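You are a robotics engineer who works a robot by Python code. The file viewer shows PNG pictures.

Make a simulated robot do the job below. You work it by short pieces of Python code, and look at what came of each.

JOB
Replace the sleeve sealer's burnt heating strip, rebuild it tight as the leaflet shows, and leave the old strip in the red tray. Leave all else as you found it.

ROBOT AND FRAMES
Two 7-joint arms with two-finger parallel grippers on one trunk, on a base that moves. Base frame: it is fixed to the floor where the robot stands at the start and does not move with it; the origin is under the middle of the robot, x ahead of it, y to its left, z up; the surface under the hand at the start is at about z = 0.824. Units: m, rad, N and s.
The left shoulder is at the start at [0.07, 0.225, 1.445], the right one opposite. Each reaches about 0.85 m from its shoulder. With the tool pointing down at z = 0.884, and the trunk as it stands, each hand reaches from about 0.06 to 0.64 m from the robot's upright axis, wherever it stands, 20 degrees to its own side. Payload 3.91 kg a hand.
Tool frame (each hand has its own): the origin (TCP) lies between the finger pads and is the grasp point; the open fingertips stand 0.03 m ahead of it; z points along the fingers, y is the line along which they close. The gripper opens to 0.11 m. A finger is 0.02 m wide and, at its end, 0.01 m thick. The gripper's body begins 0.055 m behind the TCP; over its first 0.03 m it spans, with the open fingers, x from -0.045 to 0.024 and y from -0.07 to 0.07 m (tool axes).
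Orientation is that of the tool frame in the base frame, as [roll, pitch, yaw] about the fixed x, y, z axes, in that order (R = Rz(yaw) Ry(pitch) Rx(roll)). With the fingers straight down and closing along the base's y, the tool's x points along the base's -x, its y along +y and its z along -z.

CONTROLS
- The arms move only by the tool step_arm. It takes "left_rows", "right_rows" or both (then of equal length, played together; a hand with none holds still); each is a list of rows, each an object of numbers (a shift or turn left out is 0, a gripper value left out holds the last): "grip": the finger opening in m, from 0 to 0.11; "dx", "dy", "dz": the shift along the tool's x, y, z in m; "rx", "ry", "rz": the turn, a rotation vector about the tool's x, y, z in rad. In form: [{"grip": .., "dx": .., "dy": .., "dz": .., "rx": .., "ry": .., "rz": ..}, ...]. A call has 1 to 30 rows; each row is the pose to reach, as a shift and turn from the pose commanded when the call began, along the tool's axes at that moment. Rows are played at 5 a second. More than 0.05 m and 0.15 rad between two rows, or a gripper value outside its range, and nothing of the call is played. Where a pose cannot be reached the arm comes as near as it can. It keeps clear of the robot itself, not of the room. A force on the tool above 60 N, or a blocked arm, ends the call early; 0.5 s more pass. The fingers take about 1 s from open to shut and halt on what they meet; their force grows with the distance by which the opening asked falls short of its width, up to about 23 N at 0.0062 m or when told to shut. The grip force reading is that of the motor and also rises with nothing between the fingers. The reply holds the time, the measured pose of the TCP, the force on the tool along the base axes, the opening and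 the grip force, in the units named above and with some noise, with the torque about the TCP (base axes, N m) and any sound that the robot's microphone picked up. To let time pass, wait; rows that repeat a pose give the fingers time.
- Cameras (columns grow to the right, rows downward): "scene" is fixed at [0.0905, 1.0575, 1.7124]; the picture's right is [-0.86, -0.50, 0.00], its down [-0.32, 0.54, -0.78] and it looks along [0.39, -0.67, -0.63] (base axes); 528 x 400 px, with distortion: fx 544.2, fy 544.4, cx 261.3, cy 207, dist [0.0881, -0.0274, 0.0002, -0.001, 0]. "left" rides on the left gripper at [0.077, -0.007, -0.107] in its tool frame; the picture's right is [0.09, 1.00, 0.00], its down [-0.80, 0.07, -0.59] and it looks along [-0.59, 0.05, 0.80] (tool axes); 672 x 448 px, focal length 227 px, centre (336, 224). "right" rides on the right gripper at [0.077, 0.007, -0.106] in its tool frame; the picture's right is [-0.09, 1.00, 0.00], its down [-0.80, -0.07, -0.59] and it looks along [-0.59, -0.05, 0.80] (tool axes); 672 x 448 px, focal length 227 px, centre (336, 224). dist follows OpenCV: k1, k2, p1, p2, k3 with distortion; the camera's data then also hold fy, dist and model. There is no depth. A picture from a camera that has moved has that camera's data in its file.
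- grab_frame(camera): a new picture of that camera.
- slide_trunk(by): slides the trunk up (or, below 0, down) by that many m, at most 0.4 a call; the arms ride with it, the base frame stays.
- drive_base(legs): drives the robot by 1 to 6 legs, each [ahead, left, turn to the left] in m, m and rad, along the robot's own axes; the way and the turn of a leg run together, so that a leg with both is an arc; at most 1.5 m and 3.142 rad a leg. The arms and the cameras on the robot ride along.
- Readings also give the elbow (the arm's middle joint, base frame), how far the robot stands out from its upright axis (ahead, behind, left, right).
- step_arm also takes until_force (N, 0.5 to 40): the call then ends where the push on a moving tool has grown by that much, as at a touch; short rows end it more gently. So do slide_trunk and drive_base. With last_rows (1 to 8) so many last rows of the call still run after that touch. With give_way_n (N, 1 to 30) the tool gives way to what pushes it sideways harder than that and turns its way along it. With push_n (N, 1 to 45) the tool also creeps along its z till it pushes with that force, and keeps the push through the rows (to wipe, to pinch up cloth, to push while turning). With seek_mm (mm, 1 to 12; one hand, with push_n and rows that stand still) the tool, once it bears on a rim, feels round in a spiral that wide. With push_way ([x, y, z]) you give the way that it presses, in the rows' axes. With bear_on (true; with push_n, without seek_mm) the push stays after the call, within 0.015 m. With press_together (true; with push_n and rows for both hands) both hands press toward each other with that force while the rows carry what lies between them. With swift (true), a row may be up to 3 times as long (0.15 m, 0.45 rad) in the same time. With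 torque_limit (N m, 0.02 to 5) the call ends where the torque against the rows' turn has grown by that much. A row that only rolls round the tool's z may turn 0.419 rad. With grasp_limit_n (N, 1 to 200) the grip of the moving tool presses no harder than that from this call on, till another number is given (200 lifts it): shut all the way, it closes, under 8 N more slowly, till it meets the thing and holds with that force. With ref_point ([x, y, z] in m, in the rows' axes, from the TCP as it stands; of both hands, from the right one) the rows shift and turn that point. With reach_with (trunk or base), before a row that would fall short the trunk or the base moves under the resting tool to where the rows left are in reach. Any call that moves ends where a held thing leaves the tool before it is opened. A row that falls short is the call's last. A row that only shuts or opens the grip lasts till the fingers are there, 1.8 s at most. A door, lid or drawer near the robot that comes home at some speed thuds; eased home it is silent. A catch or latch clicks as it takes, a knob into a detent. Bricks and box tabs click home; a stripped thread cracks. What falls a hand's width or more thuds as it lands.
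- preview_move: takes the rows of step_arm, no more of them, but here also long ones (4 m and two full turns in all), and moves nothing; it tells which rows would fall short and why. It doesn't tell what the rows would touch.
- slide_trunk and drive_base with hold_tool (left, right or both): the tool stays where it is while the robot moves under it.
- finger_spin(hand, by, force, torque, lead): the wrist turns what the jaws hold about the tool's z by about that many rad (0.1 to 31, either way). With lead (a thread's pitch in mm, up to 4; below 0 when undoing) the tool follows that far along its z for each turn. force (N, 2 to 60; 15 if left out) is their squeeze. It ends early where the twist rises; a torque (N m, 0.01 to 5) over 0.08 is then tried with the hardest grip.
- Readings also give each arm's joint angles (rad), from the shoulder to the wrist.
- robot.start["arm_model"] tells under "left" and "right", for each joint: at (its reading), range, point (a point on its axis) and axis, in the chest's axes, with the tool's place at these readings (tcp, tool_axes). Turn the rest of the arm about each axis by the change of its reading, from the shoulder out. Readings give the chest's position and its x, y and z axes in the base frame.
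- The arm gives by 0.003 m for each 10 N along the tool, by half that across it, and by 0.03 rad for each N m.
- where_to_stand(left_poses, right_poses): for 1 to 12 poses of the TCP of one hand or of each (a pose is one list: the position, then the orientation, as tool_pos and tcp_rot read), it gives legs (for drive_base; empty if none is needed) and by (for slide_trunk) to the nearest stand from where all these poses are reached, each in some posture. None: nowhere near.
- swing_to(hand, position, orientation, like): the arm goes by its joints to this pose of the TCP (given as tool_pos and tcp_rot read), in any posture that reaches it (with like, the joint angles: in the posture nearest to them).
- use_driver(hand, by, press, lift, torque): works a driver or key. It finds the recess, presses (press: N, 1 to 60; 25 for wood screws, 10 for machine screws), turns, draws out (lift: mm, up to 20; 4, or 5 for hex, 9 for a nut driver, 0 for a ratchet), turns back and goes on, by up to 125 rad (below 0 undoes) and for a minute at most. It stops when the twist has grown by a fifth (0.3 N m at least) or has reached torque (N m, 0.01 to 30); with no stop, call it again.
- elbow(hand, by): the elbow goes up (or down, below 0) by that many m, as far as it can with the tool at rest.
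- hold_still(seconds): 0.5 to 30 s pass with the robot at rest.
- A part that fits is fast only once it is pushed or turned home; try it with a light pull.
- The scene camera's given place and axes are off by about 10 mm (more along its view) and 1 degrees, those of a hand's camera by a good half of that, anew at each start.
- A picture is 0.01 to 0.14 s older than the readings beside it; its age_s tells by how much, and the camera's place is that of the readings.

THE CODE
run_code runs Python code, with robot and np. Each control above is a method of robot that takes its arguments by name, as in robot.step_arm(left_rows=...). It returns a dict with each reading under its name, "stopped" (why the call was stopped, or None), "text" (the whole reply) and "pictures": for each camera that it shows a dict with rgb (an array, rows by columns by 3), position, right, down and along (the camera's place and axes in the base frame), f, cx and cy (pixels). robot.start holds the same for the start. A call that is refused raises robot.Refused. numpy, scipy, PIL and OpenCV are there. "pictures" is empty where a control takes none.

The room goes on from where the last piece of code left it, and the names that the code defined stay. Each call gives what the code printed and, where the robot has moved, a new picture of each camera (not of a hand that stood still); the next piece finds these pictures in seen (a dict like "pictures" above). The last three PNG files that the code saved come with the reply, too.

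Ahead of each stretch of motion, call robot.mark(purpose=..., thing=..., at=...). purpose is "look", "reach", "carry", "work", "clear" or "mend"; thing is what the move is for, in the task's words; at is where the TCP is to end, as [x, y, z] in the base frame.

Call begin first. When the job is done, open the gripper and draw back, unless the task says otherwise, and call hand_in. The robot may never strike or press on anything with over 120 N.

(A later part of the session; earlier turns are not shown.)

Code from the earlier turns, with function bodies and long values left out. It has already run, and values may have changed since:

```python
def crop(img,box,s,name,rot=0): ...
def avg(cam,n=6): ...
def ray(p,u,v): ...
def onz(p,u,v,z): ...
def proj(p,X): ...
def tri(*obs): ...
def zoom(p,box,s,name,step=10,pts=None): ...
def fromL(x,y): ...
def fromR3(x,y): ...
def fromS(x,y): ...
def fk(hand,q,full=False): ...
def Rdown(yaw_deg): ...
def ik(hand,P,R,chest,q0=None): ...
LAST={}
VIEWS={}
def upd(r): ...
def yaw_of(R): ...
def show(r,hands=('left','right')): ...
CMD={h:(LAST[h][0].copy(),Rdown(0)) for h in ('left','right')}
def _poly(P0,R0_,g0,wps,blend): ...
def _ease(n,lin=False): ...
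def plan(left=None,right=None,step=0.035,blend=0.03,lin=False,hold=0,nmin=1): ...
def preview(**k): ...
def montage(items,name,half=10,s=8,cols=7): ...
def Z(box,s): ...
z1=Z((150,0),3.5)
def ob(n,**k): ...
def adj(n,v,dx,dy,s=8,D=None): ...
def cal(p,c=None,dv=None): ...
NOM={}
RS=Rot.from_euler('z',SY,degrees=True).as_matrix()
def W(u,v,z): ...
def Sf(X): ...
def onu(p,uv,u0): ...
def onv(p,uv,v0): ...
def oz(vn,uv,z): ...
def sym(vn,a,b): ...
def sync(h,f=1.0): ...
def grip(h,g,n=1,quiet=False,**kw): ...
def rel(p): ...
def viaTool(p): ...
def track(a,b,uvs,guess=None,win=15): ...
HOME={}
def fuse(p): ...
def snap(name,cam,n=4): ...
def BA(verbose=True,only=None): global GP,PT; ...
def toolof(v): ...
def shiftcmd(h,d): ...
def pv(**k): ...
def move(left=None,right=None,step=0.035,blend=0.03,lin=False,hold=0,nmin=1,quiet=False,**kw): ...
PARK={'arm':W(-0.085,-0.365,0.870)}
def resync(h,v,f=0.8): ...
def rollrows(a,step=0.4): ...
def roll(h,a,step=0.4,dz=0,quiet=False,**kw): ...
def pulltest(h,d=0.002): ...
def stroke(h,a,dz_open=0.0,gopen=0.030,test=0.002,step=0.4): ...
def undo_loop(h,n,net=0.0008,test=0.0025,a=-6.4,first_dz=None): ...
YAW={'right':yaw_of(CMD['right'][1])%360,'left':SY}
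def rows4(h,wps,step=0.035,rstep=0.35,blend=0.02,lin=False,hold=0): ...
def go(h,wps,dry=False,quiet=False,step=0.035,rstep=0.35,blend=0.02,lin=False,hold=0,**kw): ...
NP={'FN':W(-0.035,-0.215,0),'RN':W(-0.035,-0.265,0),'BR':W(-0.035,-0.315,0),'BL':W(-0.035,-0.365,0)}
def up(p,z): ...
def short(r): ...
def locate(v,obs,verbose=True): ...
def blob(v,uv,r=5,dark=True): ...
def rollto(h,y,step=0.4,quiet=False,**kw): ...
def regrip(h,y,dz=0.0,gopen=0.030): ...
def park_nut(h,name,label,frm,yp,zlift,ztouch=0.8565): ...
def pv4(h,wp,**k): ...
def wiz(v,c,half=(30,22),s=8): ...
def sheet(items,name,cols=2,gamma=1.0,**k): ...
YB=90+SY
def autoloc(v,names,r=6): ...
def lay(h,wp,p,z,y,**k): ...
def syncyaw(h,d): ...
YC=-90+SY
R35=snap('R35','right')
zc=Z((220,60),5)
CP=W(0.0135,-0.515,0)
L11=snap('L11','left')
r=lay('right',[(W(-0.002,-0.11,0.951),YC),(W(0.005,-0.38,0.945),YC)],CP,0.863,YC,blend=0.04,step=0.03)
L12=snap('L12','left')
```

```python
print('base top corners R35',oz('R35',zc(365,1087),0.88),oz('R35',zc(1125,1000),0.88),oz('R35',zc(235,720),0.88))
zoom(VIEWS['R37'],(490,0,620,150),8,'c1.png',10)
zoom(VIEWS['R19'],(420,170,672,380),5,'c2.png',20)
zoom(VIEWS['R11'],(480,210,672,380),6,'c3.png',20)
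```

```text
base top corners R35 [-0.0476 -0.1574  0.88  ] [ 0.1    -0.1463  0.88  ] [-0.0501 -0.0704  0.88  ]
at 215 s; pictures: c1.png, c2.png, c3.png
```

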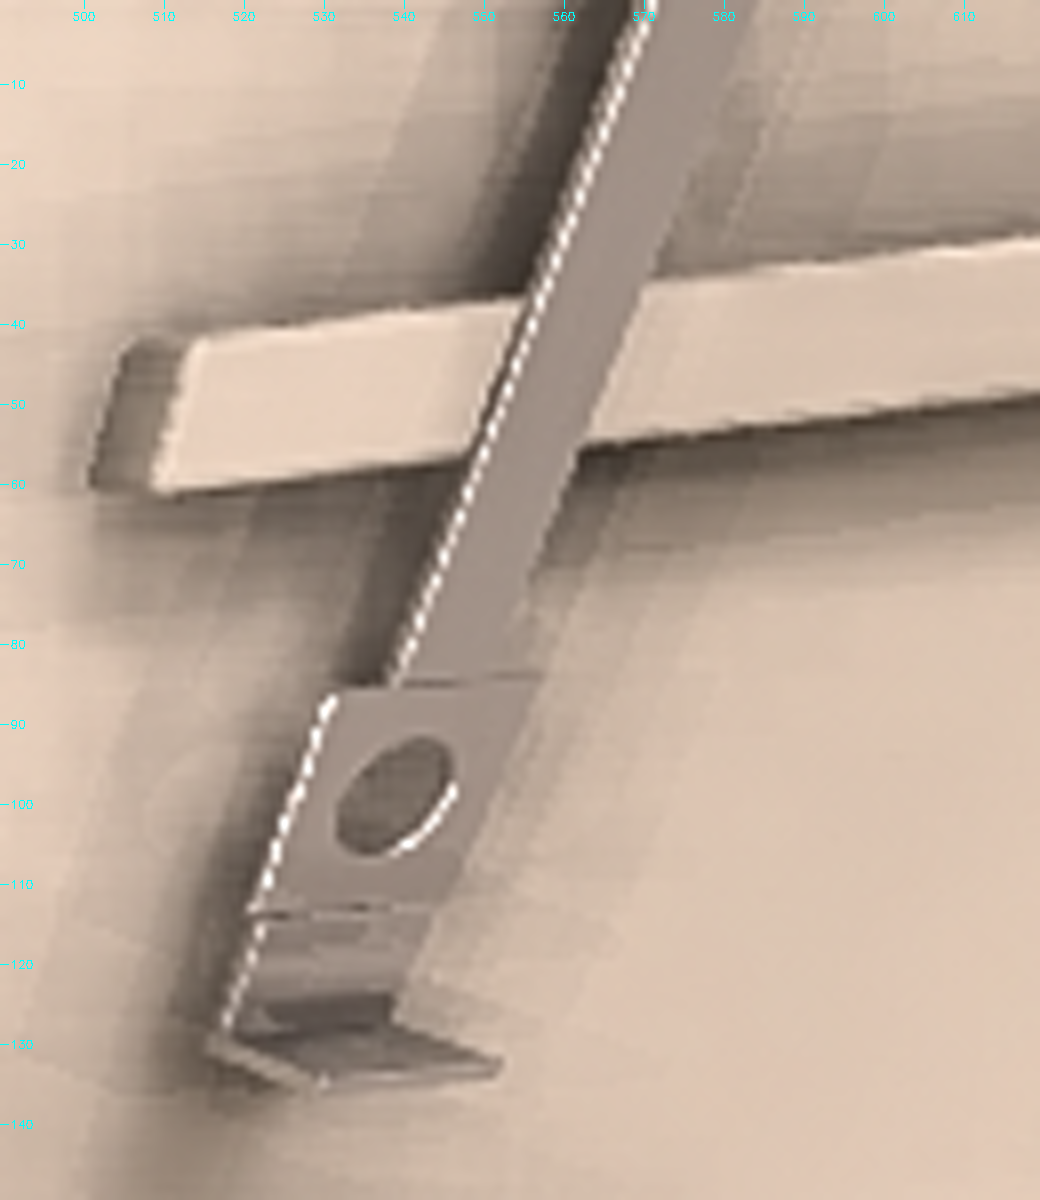

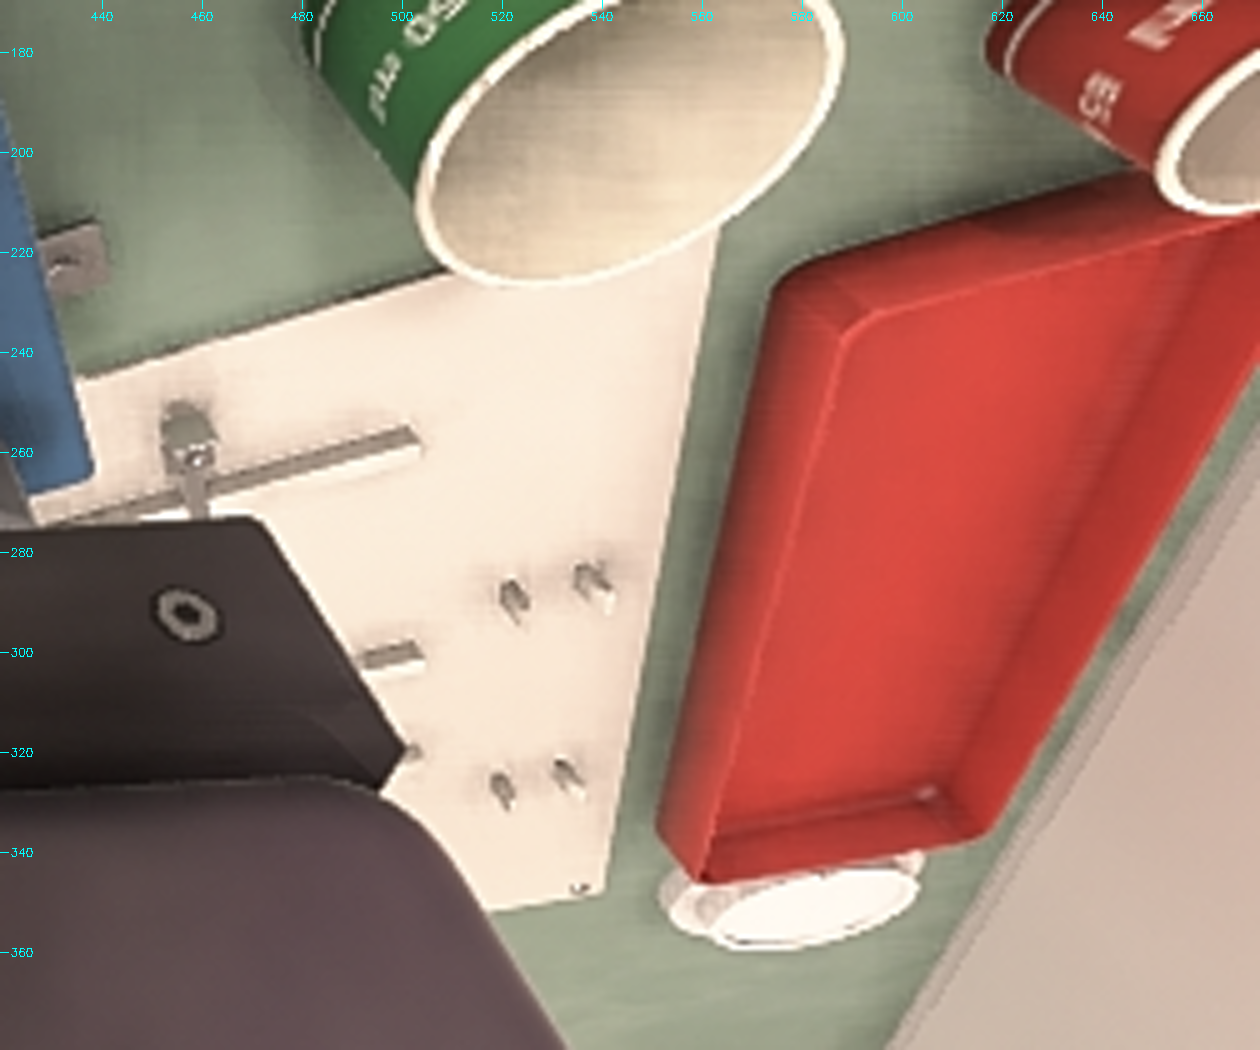

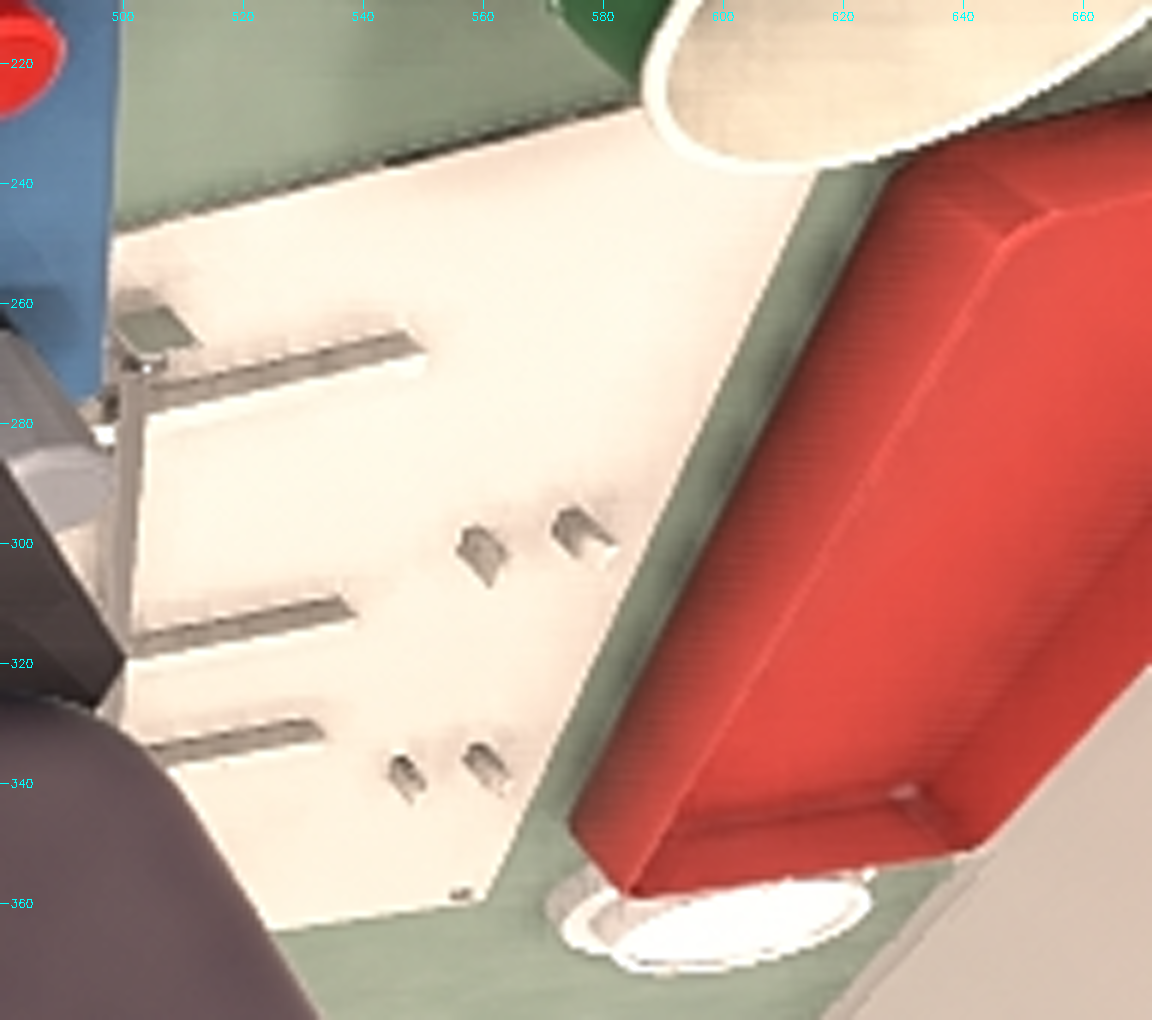

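```python
za=Z((420,170),5); zb=Z((490,0),8)
print('tray bottom',oz('R19',za(778,275),0.824),oz('R19',za(657,830),0.824),oz('R19',za(1135,170),0.824))
for z in (0.845,0.85,0.855): print(z,'rim',oz('R19',za(845,325),z),oz('R19',za(700,883),z),oz('R19',za(990,835),z),oz('R19',za(1255,208),z))
X,e=tri((cal('R37'),*zb(394,796)),(cal('R32'),224.5,242.5),(cal('R5'),550,249.3)); print('eye R',Sf(X),e)
X,e=tri((cal('R19'),*za(195,458)),(cal('R0'),310.5,258),(cal('R1'),*z1(944,871))); print('eye L',Sf(X),e)
print('hole',oz('R37',zb(335,830),0.833),oz('R37',zb(452,760),0.833),oz('R37',zb(365,856),0.833),oz('R37',zb(425,737),0.833))
print('width',oz('R37',zb(530,300),0.833),oz('R37',zb(642,290),0.833))
print('cups',oz('R19',za(630,130),0.89),oz('R19',za(1255,130),0.875))
d=lambda y:[np.pi,0,np.radians(180+y)]
ch=np.array(LAST['r']['chest position'])
for dy in (0.10,0.12):
    c=ch+[0,dy,0]
    for nm,Pp,yw,seed in [('nutL',W(0,0.113,0.9225),87,[0,-.02,-.9,1.5,-.1,-1.5,-.5]),('nutL',W(0,0.113,0.95),87,[0,-.02,-.9,1.5,-.1,-1.5,-.5]),('new',W(0.133,-0.365,0.86),87,[0,0,.3,1.5,-.4,-1.3,-1.3]),('tray',W(0.33,-0.5,0.88),87,[.8,0,0,.5,-.4,-1.3,-1.3]),('trayL',W(0.33,-0.23,0.88),87,[.8,0,0,.5,-.4,-1.3,-1.3])]:
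        q,e,er=ik('right',Pp,Rdown(yw),c,seed); print(dy,nm,q.round(2),round(e,1))
```

```text
tray bottom [ 0.2864 -0.2214  0.824 ] [ 0.2873 -0.5412  0.824 ] [ 0.3622 -0.2196  0.824 ]
0.845 rim [ 0.2856 -0.2211  0.845 ] [ 0.2888 -0.5434  0.845 ] [ 0.3858 -0.5447  0.845 ] [ 0.3659 -0.2185  0.845 ]
0.85 rim [ 0.2807 -0.2144  0.85  ] [ 0.2839 -0.5295  0.85  ] [ 0.3787 -0.5307  0.85  ] [ 0.3592 -0.2119  0.85  ]
0.855 rim [ 0.2759 -0.2077  0.855 ] [ 0.279  -0.5155  0.855 ] [ 0.3716 -0.5167  0.855 ] [ 0.3525 -0.2053  0.855 ]
eye R [ 0.1328 -0.452   0.8343] [0.5, 0.1, 0.4]
eye L [ 0.1332 -0.2177  0.8329] [0.9, 0.4, 0.5]
hole [ 0.1301 -0.4539  0.833 ] [ 0.1363 -0.4502  0.833 ] [ 0.1329 -0.4558  0.833 ] [ 0.1338 -0.4486  0.833 ]
width [ 0.1298 -0.4252  0.833 ] [ 0.1363 -0.4254  0.833 ]
cups [ 0.1985 -0.0924  0.89  ] [ 0.3189 -0.156   0.875 ]
0.1 nutL [ 0.1  -0.1  -0.85  1.37 -0.12 -1.51 -0.54] 0.0
0.1 nutL [ 0.09 -0.1  -0.85  1.45 -0.12 -1.59 -0.55] 0.0
0.1 new [ 0.12  0.17  0.35  1.15 -0.46 -1.3  -1.45] 0.0
0.1 tray [ 0.88  0.4   0.31  0.12  0.   -0.87 -2.02] 55.1
0.1 trayL [ 0.91  0.05  0.04  0.12  0.   -0.96 -1.59] 19.9
0.12 nutL [ 0.06 -0.06 -0.82  1.43 -0.14 -1.52 -0.56] 0.0
0.12 nutL [ 0.05 -0.06 -0.81  1.51 -0.14 -1.6  -0.57] 0.0
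0.12 new [ 0.14  0.2   0.39  1.11 -0.48 -1.29 -1.47] 0.0
0.12 tray [ 0.87  0.42  0.33  0.12  0.   -0.86 -2.05] 61.0
0.12 trayL [ 0.91  0.08  0.06  0.12  0.   -0.96 -1.62] 20.9
at 215 s; pictures: none, as the robot has not moved
```

```python
robot.mark(purpose='clear',thing='brown cover sheet',at=up(CP,0.90).tolist())
r=grip('right',0.093,quiet=True); R38=snap('R38','right'); PARK['cov']=R38['T'][0]
robot.mark(purpose='reach',thing='right brass nut',at=W(0,-0.113,0.9225).tolist())
r=go('right',[(up(CP,0.89),YC,0.093),(W(0.01,-0.44,0.925),-40,0.06),(W(-0.0075+0.0075*2,-0.243,0.955),YB,0.03)],blend=0.025,rstep=0.3)
if r and not r['stopped'] and not short(r):
    r=upd(robot.drive_base(legs=[[0,0.13,0]])); print(r['text'])
    for h in ('left','right'):
        print(h,Sf(LAST[h][0]),yaw_of(LAST[h][1]))
```

```text
R38 T [ 0.012  -0.5145  0.8631] cmd [ 0.0135 -0.515   0.8604] cam-cmd [-1.7 -0.2  2.5] read-cmd [-1.2  1.4  2.9]
t 219.7 stopped: None
  right [ 0.5231 -0.1272  0.9563] yaw 86.72 zaxis [-0.002 -0.005] F [-0.5, 0.6, -0.3] T [0.0, -0.03, 0.01] w 0.0307 gf 0.1 q [-0.38  0.04 -0.12  1.97 -0.46 -1.58 -0.93]
  >> ["right joints allow a turn about the tool's z of: [5.236, -2.793]"]
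   S [ 0.0067 -0.2426  0.9563] cmd [ 0.0075 -0.243   0.955 ] meanF None
clock: 221.6
left_tool_pos: [0.4478, 0.4562, 0.9876]
left_tcp_rot: [-3.137, -0.003, 3.087]
left_ft_force: [0.7, -0.3, 0.2]
left_torque: [0.02, -0.02, 0.0]
left_grip_width: 0.017
left_grasp_force: 22.7
left_joint angles: [0.86, 1.391, -1.665, 2.194, -0.939, -0.531, 2.149]
left_elbow: [0.3225, 0.6777, 1.399]
right_tool_pos: [0.5244, 0.0025, 0.9578]
right_tcp_rot: [3.14, -0.005, -1.63]
right_ft_force: [-0.1, -0.2, 0.1]
right_torque: [0.04, 0.02, 0.0]
right_grip_width: 0.0307
right_grasp_force: 0.2
right_joint angles: [-0.379, 0.04, -0.115, 1.967, -0.461, -1.587, -0.93]
right_elbow: [0.1747, -0.0757, 1.1613]
trunk travel left (down, up): [-0.942, -0.002]
robot x, y, heading: [0.2021, 0.1581, 0.001]
stands out: [0.383, 0.265, 0.588, 0.284]
chest position: [0.2013, 0.1634, 1.4471]
chest axes: [[1.0, -0.0001, -0.0019], [0.0001, 1.0, -0.0022], [0.0019, 0.0022, 1.0]]
left [-0.1021  0.3355  0.9876] -3.1271392197463577
right [ 0.0005 -0.113   0.9578] 86.60742313354655
at 222 s; pictures: scene, right, left
```

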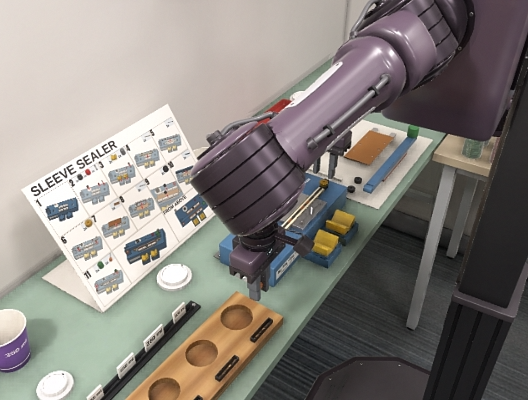

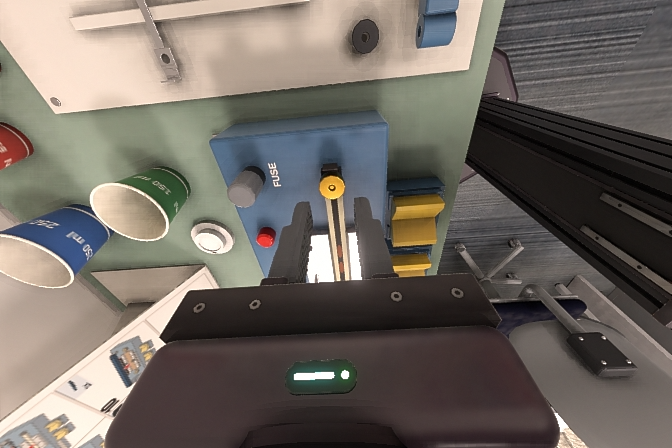

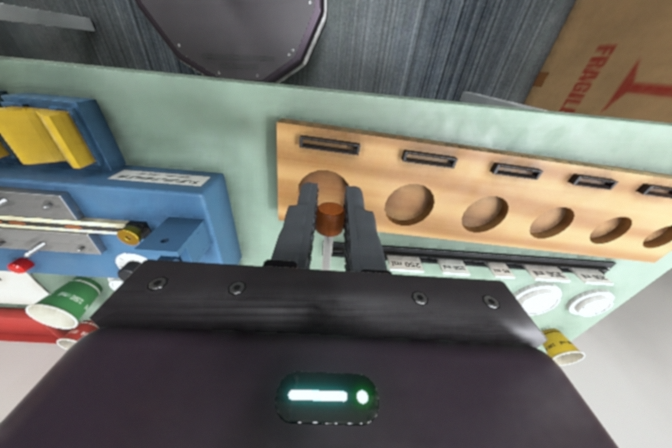

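```python
CMD['right']=(LAST['right'][0]-[0,0,0.001],Rdown(86.65)); YAW['right']=86.65
CMD['left']=(LAST['left'][0]-[0,0,0.0005],Rdown(-3.2)); YAW['left']=-3.2
R39=snap('R39','right'); L13=snap('L13','left')
zoom(R39,(300,150,370,220),14,'c1.png',5,pts=proj(cal('R39'),[PT['BR'],PT['tabR1'],PT['tabR2']]))
zoom(R39,(120,0,220,100),10,'c2.png',10); zoom(L13,(100,200,220,280),10,'c3.png',10)
```

```text
R39 T [-0.     -0.1132  0.9574] cmd [ 0.0005 -0.113   0.9568] cam-cmd [-1.1 -0.3  0.2] read-cmd [0. 0. 1.]
L13 T [-0.1023  0.3354  0.9878] cmd [-0.1021  0.3355  0.9871] cam-cmd [-0.3 -0.2  0.8] read-cmd [0.  0.  0.5]
at 222 s; pictures: c1.png, c2.png, c3.png
```

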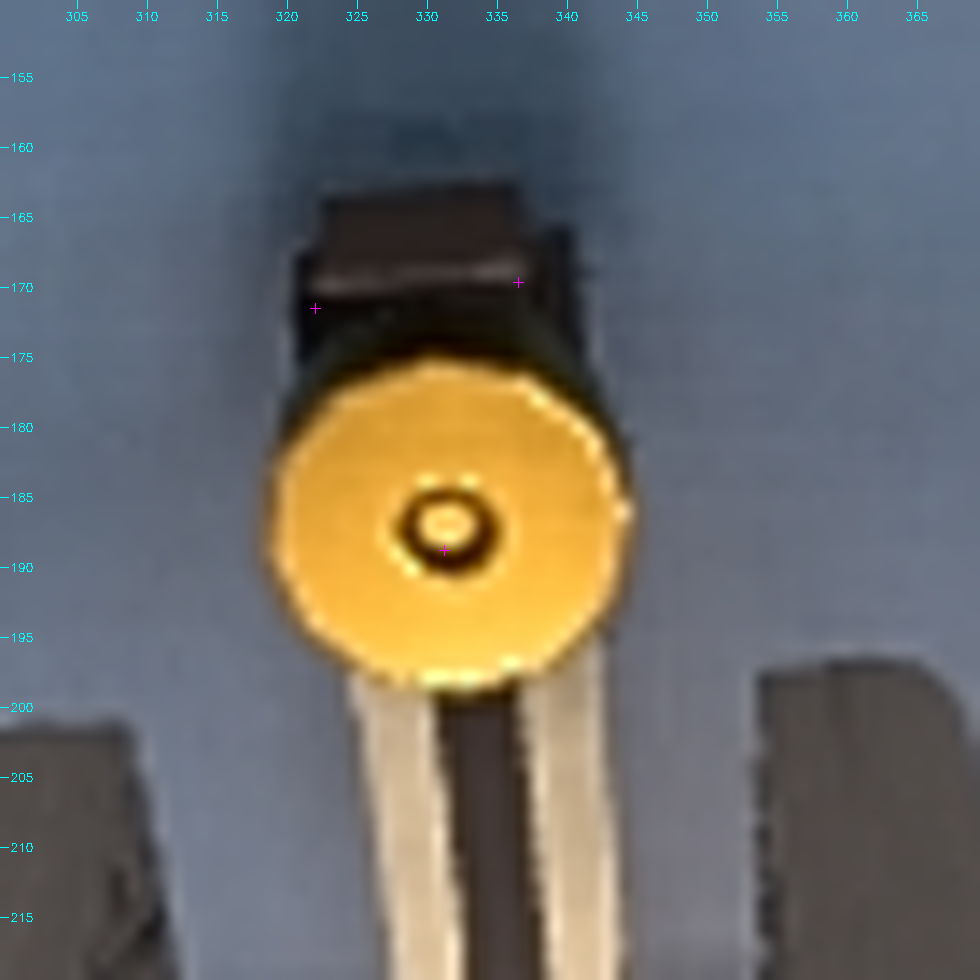

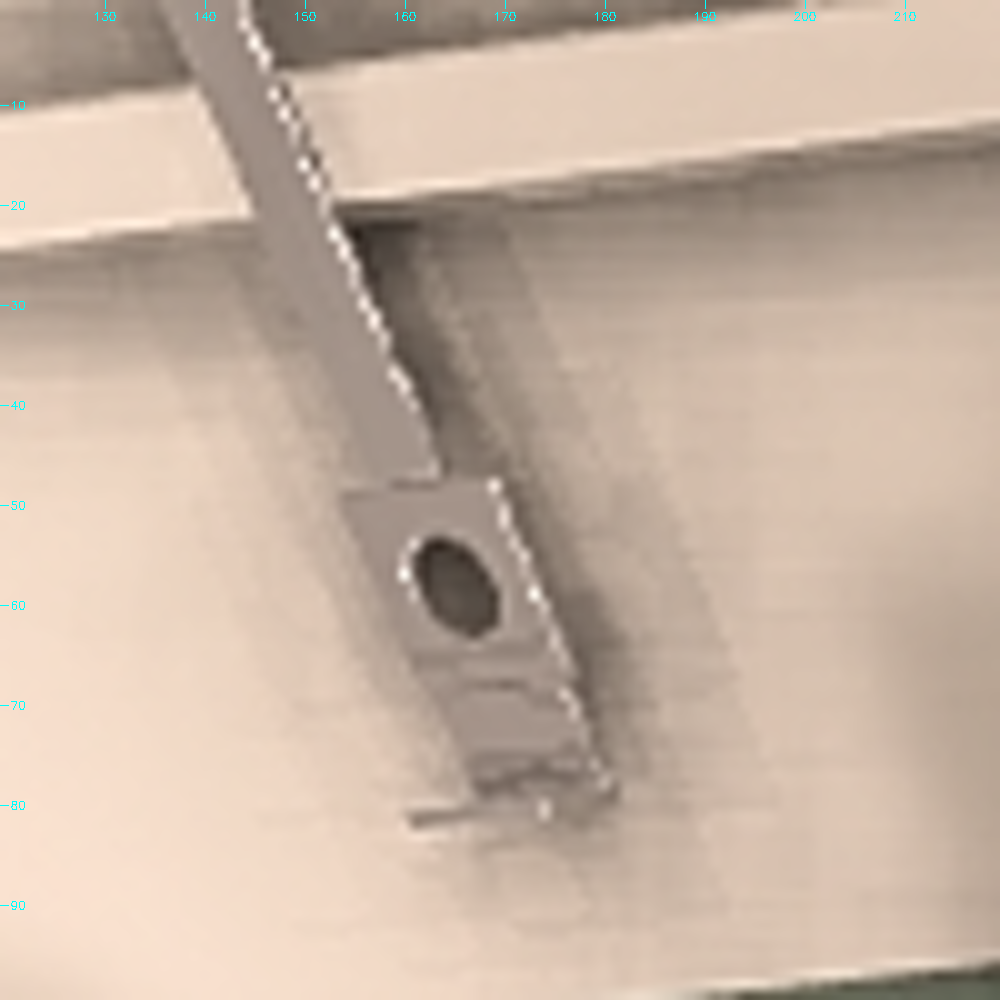

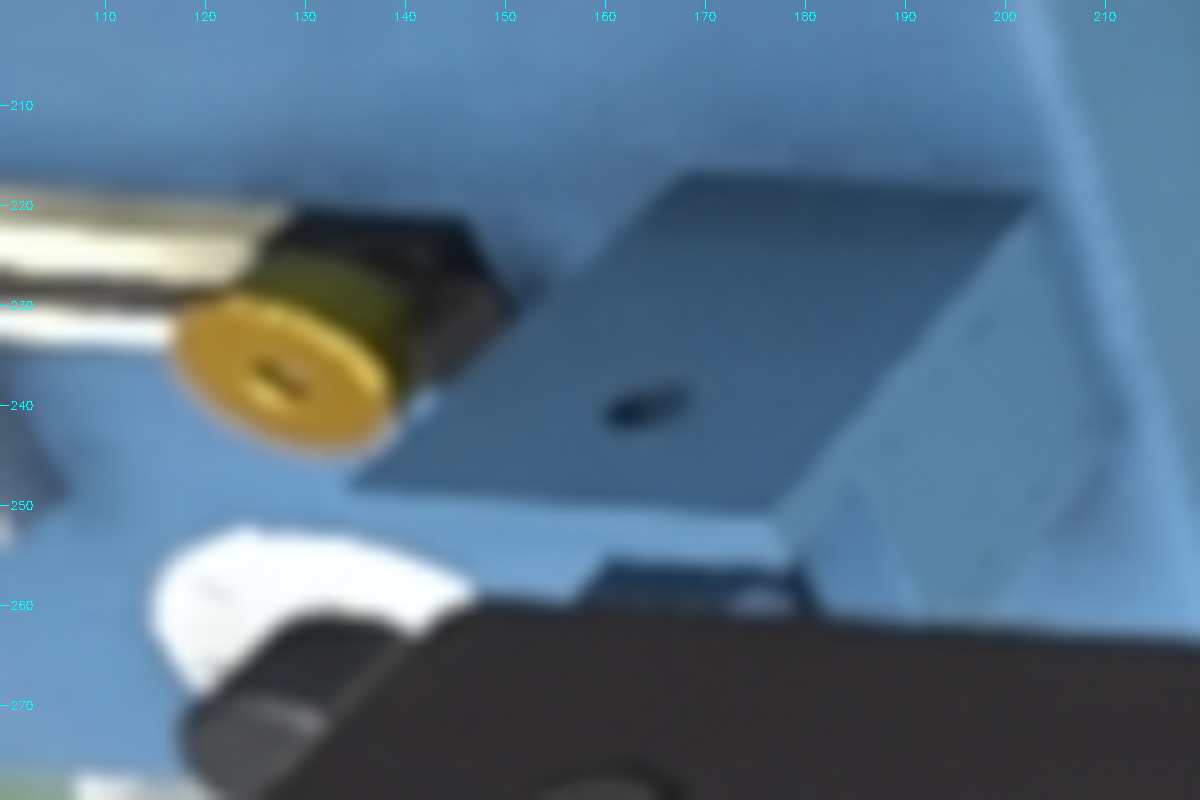

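```python
print(oz('R39',(331.5,187.3),0.902),oz('R39',(318.8,187.5),0.902),oz('R39',(344.5,186.5),0.902),oz('R39',(322,170),0.9007),oz('R39',(337.3,168.5),0.9007))
P,R=locate('R39',[(W(0,-0.1182,0.902),(331.5,187.3)),(W(0.133,-0.2172,0.8335),(165,58.2))])
resync('right','R39',0.8)
def nutpose(N,y,d,z): return up(N-Rdown(y)@np.array([d,0,0]),z)
def arcrows(h,N,d,y0,y1,z0,z1,n):
    P0,R0_=CMD[h]; w=np.ones(n); w[0]=w[-1]=0.6; f=np.cumsum(w)/w.sum(); rows=[]
    for t in f:
        y=y0+(y1-y0)*t; e=R0_.T@(nutpose(N,y,d,z0+(z1-z0)*t)-P0)
        rows.append(dict(dx=float(e[0]),dy=float(e[1]),dz=float(e[2]),rz=float(-np.radians(y-YAW[h]))))
    return rows
def arc(h,N,d,y1,z1,n=6,**kw):
    rows=arcrows(h,N,d,YAW[h],y1,CMD[h][0][2],z1,n)
    if np.max(np.abs(np.diff([0]+[w['rz'] for w in rows])))>0.149: kw['swift']=True
    r=upd(robot.step_arm(**{h+'_rows':rows},**kw))
    if r['stopped'] or short(r):
        y1=YAW[h]+((yaw_of(LAST[h][1])-YAW[h]+180)%360-180); print('   ended:',r['stopped'],short(r))
    YAW[h]=y1; CMD[h]=(nutpose(N,y1,d,z1),Rdown(y1)); return r
NR=W(0,-0.1182,0); ZN=0.9225
robot.mark(purpose='reach',thing='right brass nut',at=nutpose(NR,YB-43,0.005,ZN).tolist())
r=go('right',[(nutpose(NR,YB-43,0.005,0.94),YB-43),(nutpose(NR,YB-43,0.005,ZN),YB-43)],step=0.008,rstep=0.14,blend=0.005,until_force=5)
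R40=snap('R40','right'); zoom(R40,(295,175,375,245),12,'c1.png',5,pts=proj(cal(NOM['right']),[[0.005,0,ZN-0.902]]))
```

```text
[ 0.0004 -0.1189  0.902 ] [ 0.0109 -0.1197  0.902 ] [-0.0104 -0.1186  0.902 ] [ 0.0065 -0.1342  0.9007] [-0.0058 -0.1343  0.9007]
R39 located [-0.0003 -0.1126  0.9577] yaw 86.73 z [-0.0007 -0.0028] res [ 0.2 -0.2 -0.2  0.2]
t 224.4 stopped: None
  right [0.5277 0.0005 0.9236] yaw 43.75 zaxis [ 0.    -0.002] F [-0.2, 0.4, -0.5] T [0.0, -0.02, 0.0] w 0.0307 gf 0.1 q [-0.37  0.09 -0.2   1.87 -0.12 -1.49 -0.42]
  >> ["right joints allow a turn about the tool's z of: [4.887, -3.84]"]
   S [ 0.0039 -0.1148  0.9236] cmd [ 0.0034 -0.1145  0.9225] meanF None
R40 T [ 0.0038 -0.1147  0.9238] cmd [ 0.0034 -0.1145  0.9225] cam-cmd [0.2 0.  1.6] read-cmd [ 0.5 -0.3  1.1]
at 224 s; pictures: scene, right, c1.png
```

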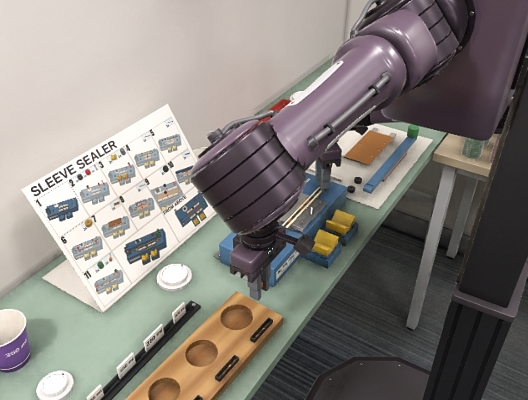

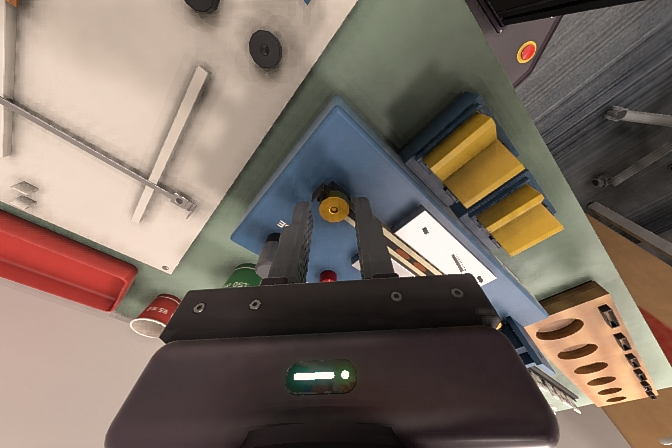

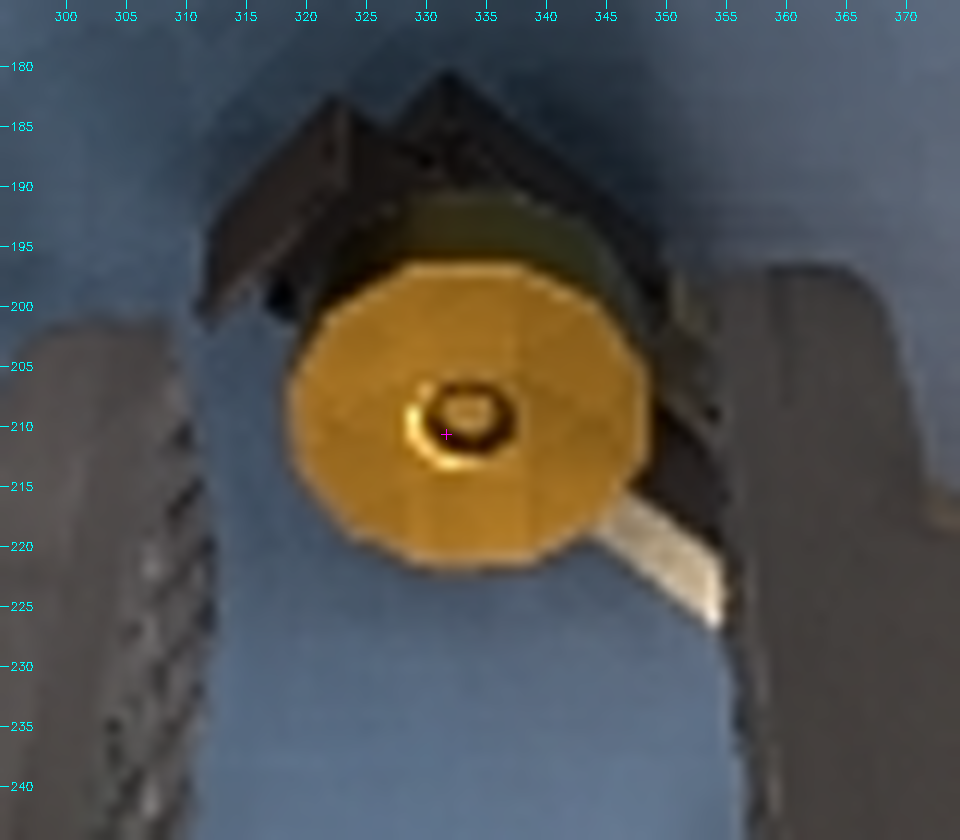

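```python
CMD['right']=(CMD['right'][0]+[0.0008,-0.0009,0.0011],CMD['right'][1])
robot.mark(purpose='work',thing='right brass nut',at=nutpose(NR,YB,0.005,ZN).tolist())
r=go('right',[(nutpose(NR,YB-43,0.005,ZN),YB-43,0.0)],hold=3)
r=arc('right',NR,0.005,YB+43,ZN,n=13); show(r,['right'])
R41=snap('R41','right'); zoom(R41,(295,175,375,245),12,'c1.png',5,pts=proj(cal(NOM['right']),[[0.005,0,ZN-0.902]]))
```

```text
t 225.3 stopped: None
  right [0.5262 0.0005 0.9247] yaw 43.75 zaxis [ 0.    -0.002] F [0.4, 1.3, 0.8] T [-0.04, 0.03, 0.01] w 0.0206 gf 23.3 q [-0.37  0.09 -0.21  1.87 -0.12 -1.49 -0.41]
  >> ["right joints allow a turn about the tool's z of: [3.665, -3.84]"]
   S [ 0.0024 -0.1149  0.9247] cmd [ 0.0034 -0.1145  0.9225] meanF [-0.3, 0.24, 0.56]
t 228.2 stopped: None
  right [0.5224 0.0001 0.924 ] yaw 129.92 zaxis [ 0.004 -0.004] F [4.7, 0.0, -0.3] T [0.02, -0.17, 0.05] w 0.0206 gf 23.2 q [-0.31  0.12 -0.11  1.84 -0.86 -1.48 -1.28]
  >> ["right joints allow a turn about the tool's z of: [4.887, -2.967]"]
R41 T [-0.0022 -0.1151  0.9236] cmd [-0.0034 -0.1145  0.9225] cam-cmd [ 0.3 -0.   0.7] read-cmd [ 2.  -1.1  1.5]
at 228 s; pictures: scene, right, c1.png
```

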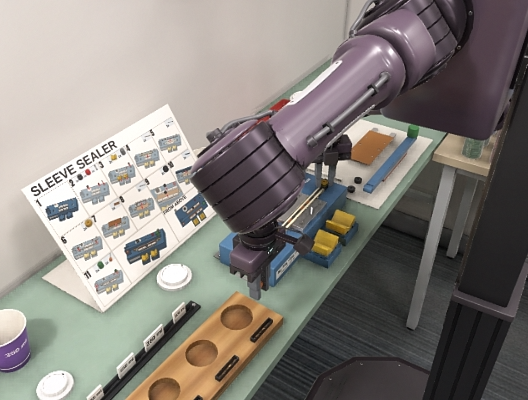

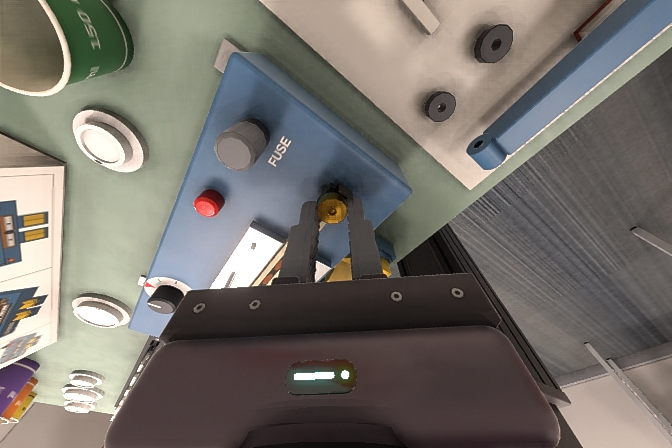

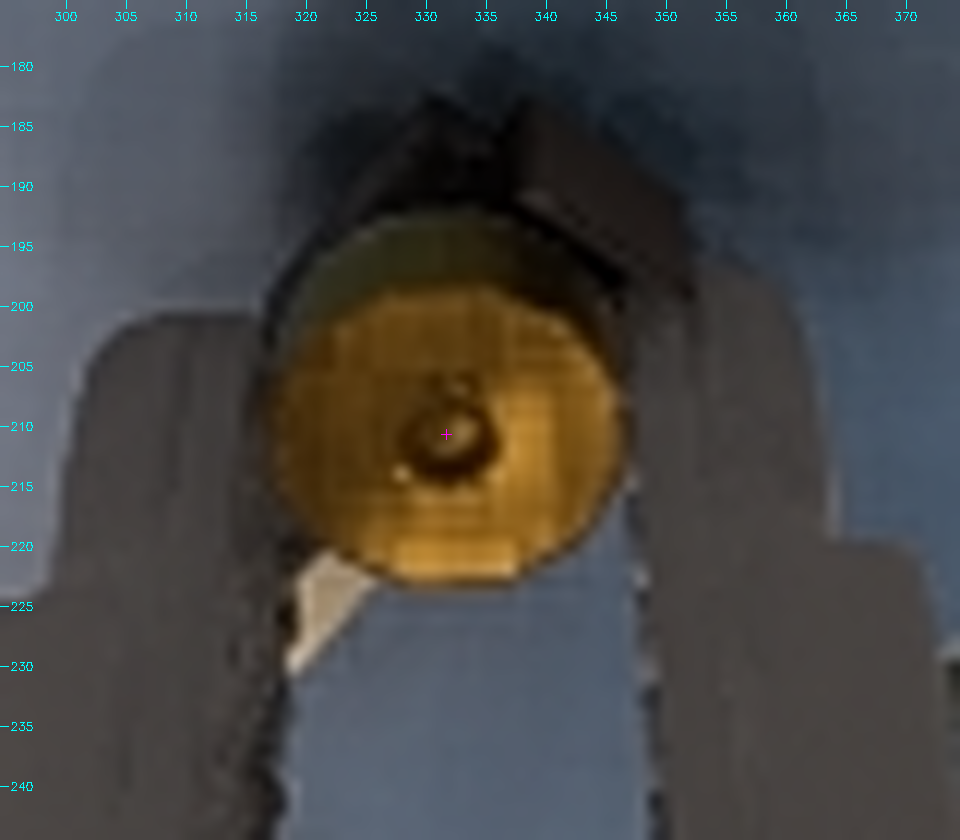

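```python
CMD['right']=(CMD['right'][0]+[-0.0006,0,0.0003],CMD['right'][1])
def nutstroke(h,N,d,ya,yb,z,dz=0.0,gopen=0.029,hold=0,n=6,**kw):
    """open, swing back to ya, shut, turn to yb while rising dz"""
    r=upd(robot.step_arm(**{h+'_rows':[{'grip':gopen}]}))
    r=arc(h,N,d,ya,z,n=5)
    if r['stopped'] or short(r): raise RuntimeError('return')
    f0=r[h+'_ft_force']
    r=grip(h,0.0,quiet=True); w=LAST[h+'_g']; f1=r[h+'_ft_force']
    if not 0.018<w<0.0235: raise RuntimeError(f'grip {w}')
    r=arc(h,N,d,yb,z+dz,n=n,**kw)
    print(f"open F{f0} shut F{f1} w{w} end F{r[h+'_ft_force']} Tz {r[h+'_torque'][2]} S",Sf(LAST[h][0]),'yaw %.1f'%YAW[h],[l for l in r['text'].split('\n') if 'sound' in l.lower() or 'hear' in l.lower()])
    return r
def undo_short(h,N,d,z,n0,nmax,pull_from):
    for i in range(n0,nmax+1):
        print(i,end=' '); r=nutstroke(h,N,d,YB-43,YB+43,z,dz=0.0025 if i>=pull_from else 0)
        if r['stopped'] or short(r): return None
        if i>=pull_from and r[h+'_ft_force'][2]>-2.2: return i
    return None
k=undo_short('right',NR,0.005,ZN,2,12,11); print(k)
R42=snap('R42','right'); zoom(R42,(295,175,375,245),12,'c1.png',5,pts=proj(cal(NOM['right']),[[0.005,0,ZN-0.902]]))
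```

```text
2 open F[0.2, 0.6, -0.9] shut F[0.5, -0.9, 1.1] w0.0208 end F[2.3, -0.1, 0.7] Tz 0.03 S [-0.0026 -0.1142  0.9234] yaw 129.7 []
3 open F[0.1, -0.1, 0.9] shut F[0.0, 1.2, 0.1] w0.0211 end F[2.0, 0.3, -0.7] Tz -0.04 S [-0.0018 -0.1141  0.9224] yaw 129.7 []
4 open F[0.6, -0.8, 0.6] shut F[1.3, -0.2, 1.1] w0.021 end F[2.2, 1.5, 2.6] Tz -0.03 S [-0.0037 -0.1134  0.9236] yaw 129.7 []
5 open F[-1.1, 0.4, -0.4] shut F[-0.9, -1.2, 1.2] w0.0209 end F[3.8, -2.0, 3.1] Tz 0.0 S [-0.0018 -0.1144  0.9245] yaw 129.7 []
6 open F[-0.9, -0.1, -1.0] shut F[-0.1, -0.1, 0.2] w0.0211 end F[5.2, -0.1, 0.9] Tz 0.02 S [-0.0016 -0.1136  0.9229] yaw 129.7 []
7 open F[-0.6, 0.3, -0.2] shut F[-0.8, 1.9, 0.3] w0.0206 end F[1.5, 3.1, 0.0] Tz -0.01 S [-0.0038 -0.1141  0.9245] yaw 129.7 []
8 open F[-0.6, -1.0, 0.2] shut F[-0.7, 1.4, -0.1] w0.0207 end F[4.7, 2.0, -0.7] Tz 0.01 S [-0.0028 -0.1133  0.9228] yaw 129.7 []
9 open F[-0.6, 0.2, -0.1] shut F[-0.2, -0.4, -0.4] w0.0207 end F[4.5, -1.6, 0.8] Tz 0.02 S [-0.0014 -0.1149  0.9233] yaw 129.7 []
10 open F[-0.2, -0.3, 0.1] shut F[-1.0, 1.1, 0.5] w0.0207 end F[2.4, 2.6, 0.2] Tz -0.02 S [-0.0021 -0.1145  0.9229] yaw 129.7 []
11 open F[-0.8, -0.2, -0.3] shut F[-1.7, 0.8, -0.5] w0.0206 end F[5.0, 1.5, -9.0] Tz 0.01 S [-0.0008 -0.1138  0.9219] yaw 129.7 []
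12 open F[0.0, -0.2, -0.3] shut F[-0.1, 1.0, 0.3] w0.0208 end F[4.3, 1.9, -10.0] Tz -0.01 S [-0.002  -0.114   0.9237] yaw 129.7 []
None
R42 T [-0.0024 -0.1143  0.9238] cmd [-0.0034 -0.1145  0.925 ] cam-cmd [ 0.5 -0.1 -1.1] read-cmd [ 1.5  0.5 -1.3]
at 293 s; pictures: scene, left, c1.png
```

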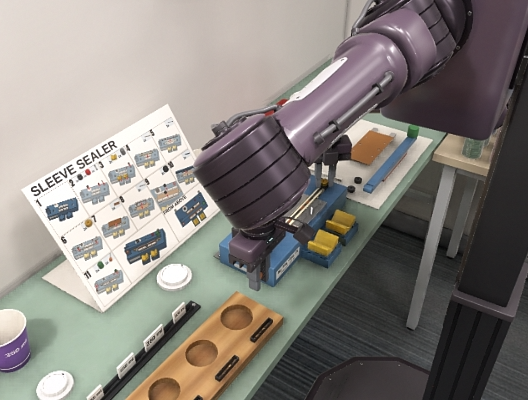

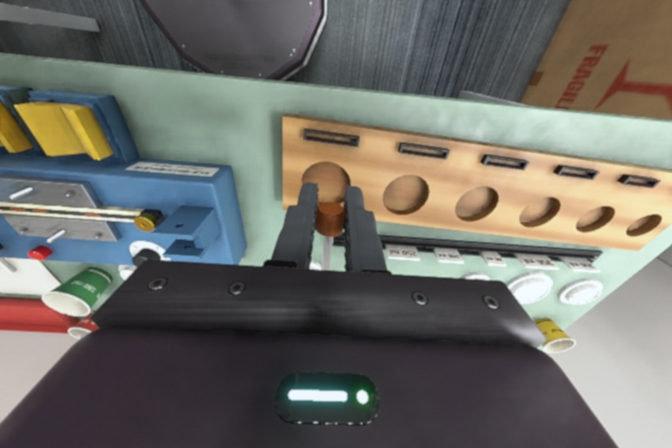

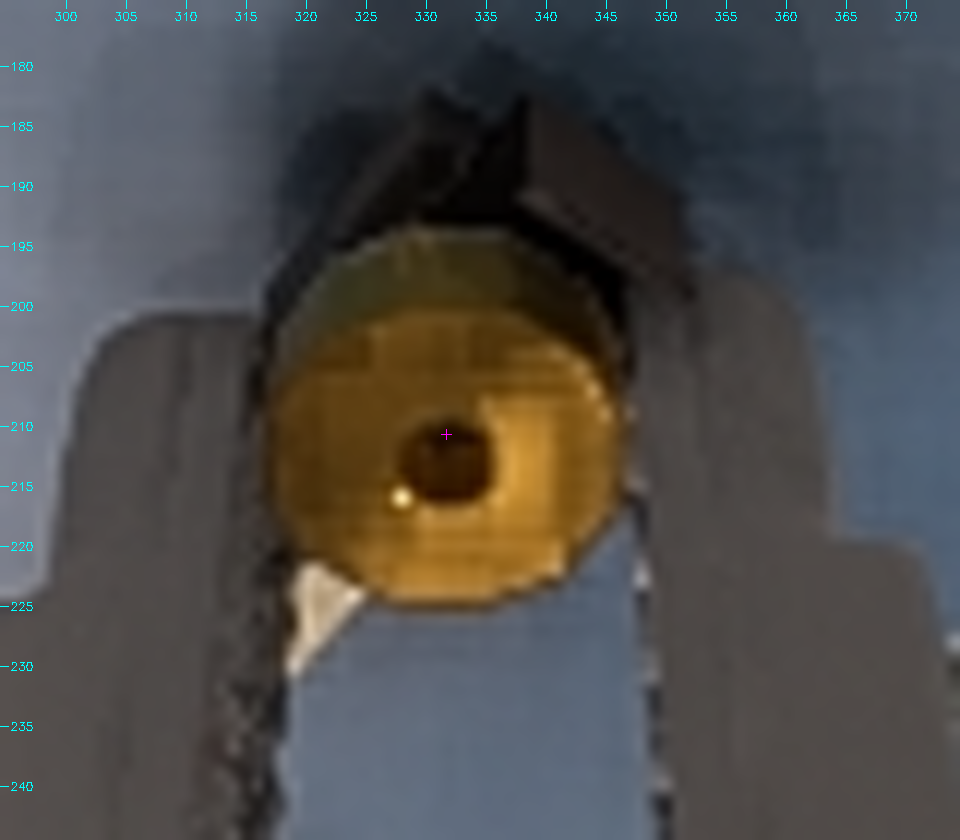

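```python
print('left',Sf(LAST['left'][0]))
_sa=robot.step_arm
def sa(**k):
    if 'right_rows' in k and 'left_rows' not in k and HOLDL: k['left_rows']=[{'dx':0.0} for _ in k['right_rows']]
    return _sa(**k)
HOLDL=True
def arc(h,N,d,y1,z1,n=6,**kw):
    rows=arcrows(h,N,d,YAW[h],y1,CMD[h][0][2],z1,n)
    if np.max(np.abs(np.diff([0]+[w['rz'] for w in rows])))>0.149: kw['swift']=True
    r=upd(sa(**{h+'_rows':rows},**kw))
    if r['stopped'] or short(r):
        y1=YAW[h]+((yaw_of(LAST[h][1])-YAW[h]+180)%360-180); print('   ended:',r['stopped'],short(r))
    YAW[h]=y1; CMD[h]=(nutpose(N,y1,d,z1),Rdown(y1)); return r
def undo_short(h,N,d,z,n0,nmax,pull_from):
    for i in range(n0,nmax+1):
        print(i,end=' '); r=nutstroke(h,N,d,YB-43,YB+43,z,dz=0.002 if i>=pull_from else 0)
        if r['stopped'] or short(r): return None
        if i>=pull_from and r[h+'_ft_force'][2]>-2.2: return i
    return None
k=undo_short('right',NR,0.005,ZN+0.0005,13,20,13); print(k,'left',Sf(LAST['left'][0]))
R43=snap('R43','right'); zoom(R43,(295,175,375,245),12,'c1.png',5,pts=proj(cal(NOM['right']),[[0.005,0,ZN-0.902]]))
```

```text
left [-0.1024  0.3344  1.0125]
13 open F[-0.1, 0.1, -0.2] shut F[-2.2, 1.1, -0.2] w0.0211 end F[4.6, 2.2, -8.7] Tz -0.02 S [-0.0019 -0.1142  0.9232] yaw 129.7 []
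14 open F[0.4, 0.5, -0.3] shut F[-0.1, 3.8, 1.5] w0.021 end F[1.7, 2.9, -0.4] Tz -0.02 S [-0.0018 -0.1135  0.924 ] yaw 129.7 []
14 left [-0.1017  0.3334  1.0232]
R43 T [-0.0022 -0.114   0.9242] cmd [-0.0034 -0.1145  0.925 ] cam-cmd [ 0.8  0.  -0.7] read-cmd [ 1.7  1.  -1. ]
at 308 s; pictures: scene, left, c1.png
```

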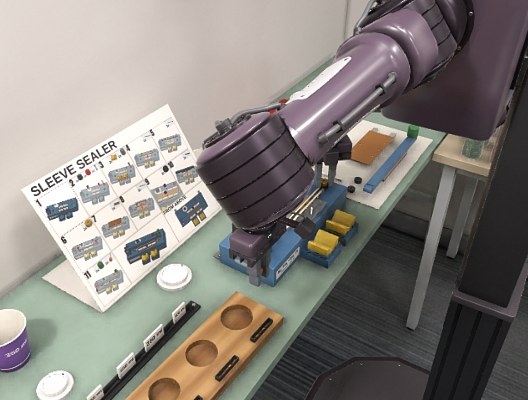

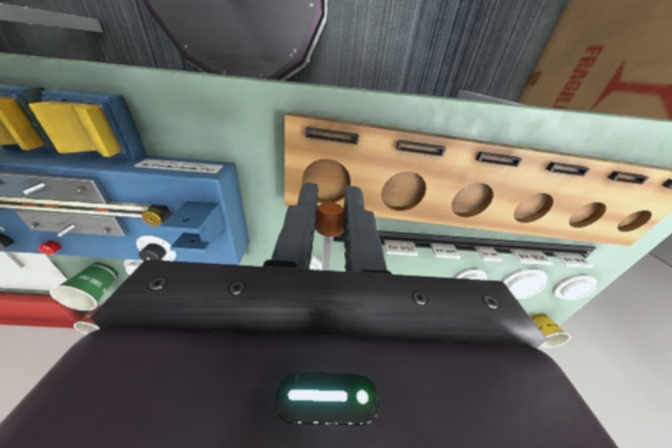

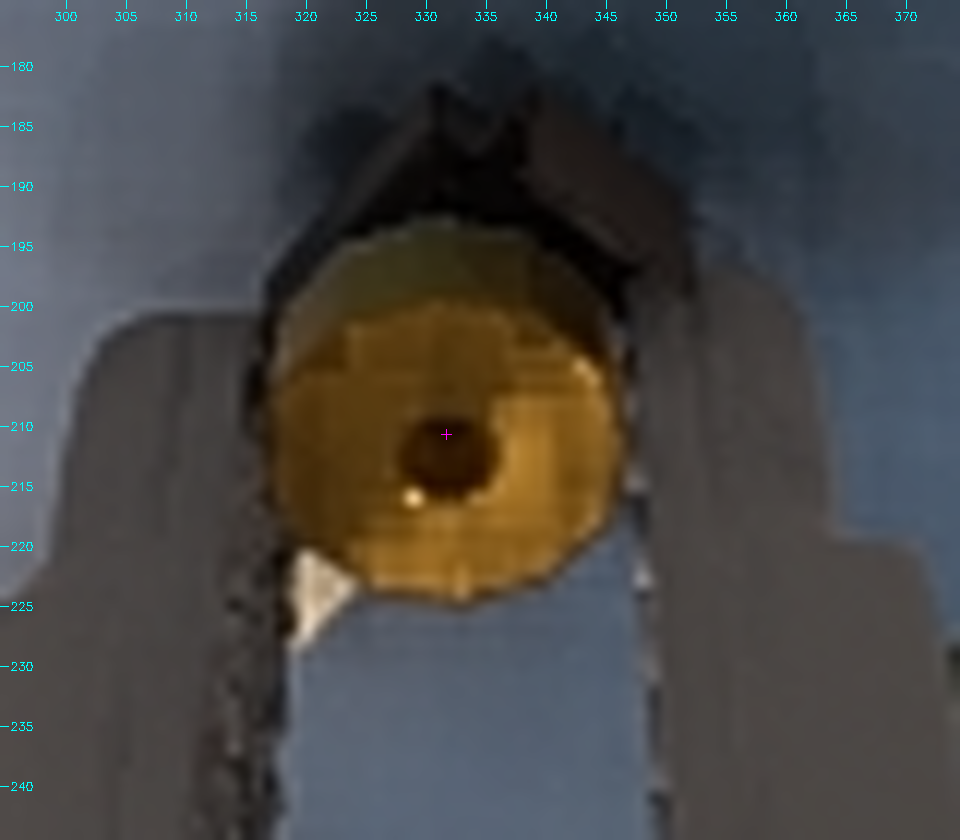

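```python
HOLDL=False
NP['BR']=W(0.03,-0.215,0)
robot.mark(purpose='carry',thing='right brass nut',at=nutpose(NP['BR'],YB,0.005,0.857).tolist())
r=go('right',[(up(CMD['right'][0],0.940),YAW['right'])],step=0.005,rstep=0.1,until_force=6)
R44=snap('R44','right')
if not r['stopped'] and r['right_grip_width']>0.018:
    p=nutpose(NP['BR'],YB,0.005,0)
    r=lay('right',[(W(0.0,-0.13,0.948),120),(up(p+RS@[0,0.005,0],0.94),YB)],p,0.8565,YB,blend=0.025,rstep=0.14,step=0.025)
    R45=snap('R45','right'); zoom(R45,(295,175,375,245),12,'c1.png',5)
```

```text
t 309.2 stopped: stopped in row 2 (right hand): the force on the tool changed by as much as was asked; the commanded pose now lies on the row's line, as far along as the tool got
  right [0.5221 0.0021 0.924 ] yaw 130.21 zaxis [ 0.004 -0.002] F [2.7, 2.0, 0.7] T [0.05, -0.06, -0.01] w 0.021 gf 23.0 q [-0.27  0.12 -0.09  1.81 -1.06 -1.47 -1.09]
  >> ["right joints allow a turn about the tool's z of: [6.283, -2.269]", "stopped in row 2 (right hand): the force on the tool changed by as much as was asked; the commanded pose now lies on the row's line, as far along as the tool got"]
   S [-0.0018 -0.1136  0.924 ] cmd [-0.0034 -0.1145  0.925 ] meanF None
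R44 T [-0.0022 -0.114   0.9242] cmd [-0.0034 -0.1145  0.925 ] cam-cmd [ 0.8 -0.  -0.7] read-cmd [ 1.7  0.9 -1. ]
at 309 s; pictures: scene
```

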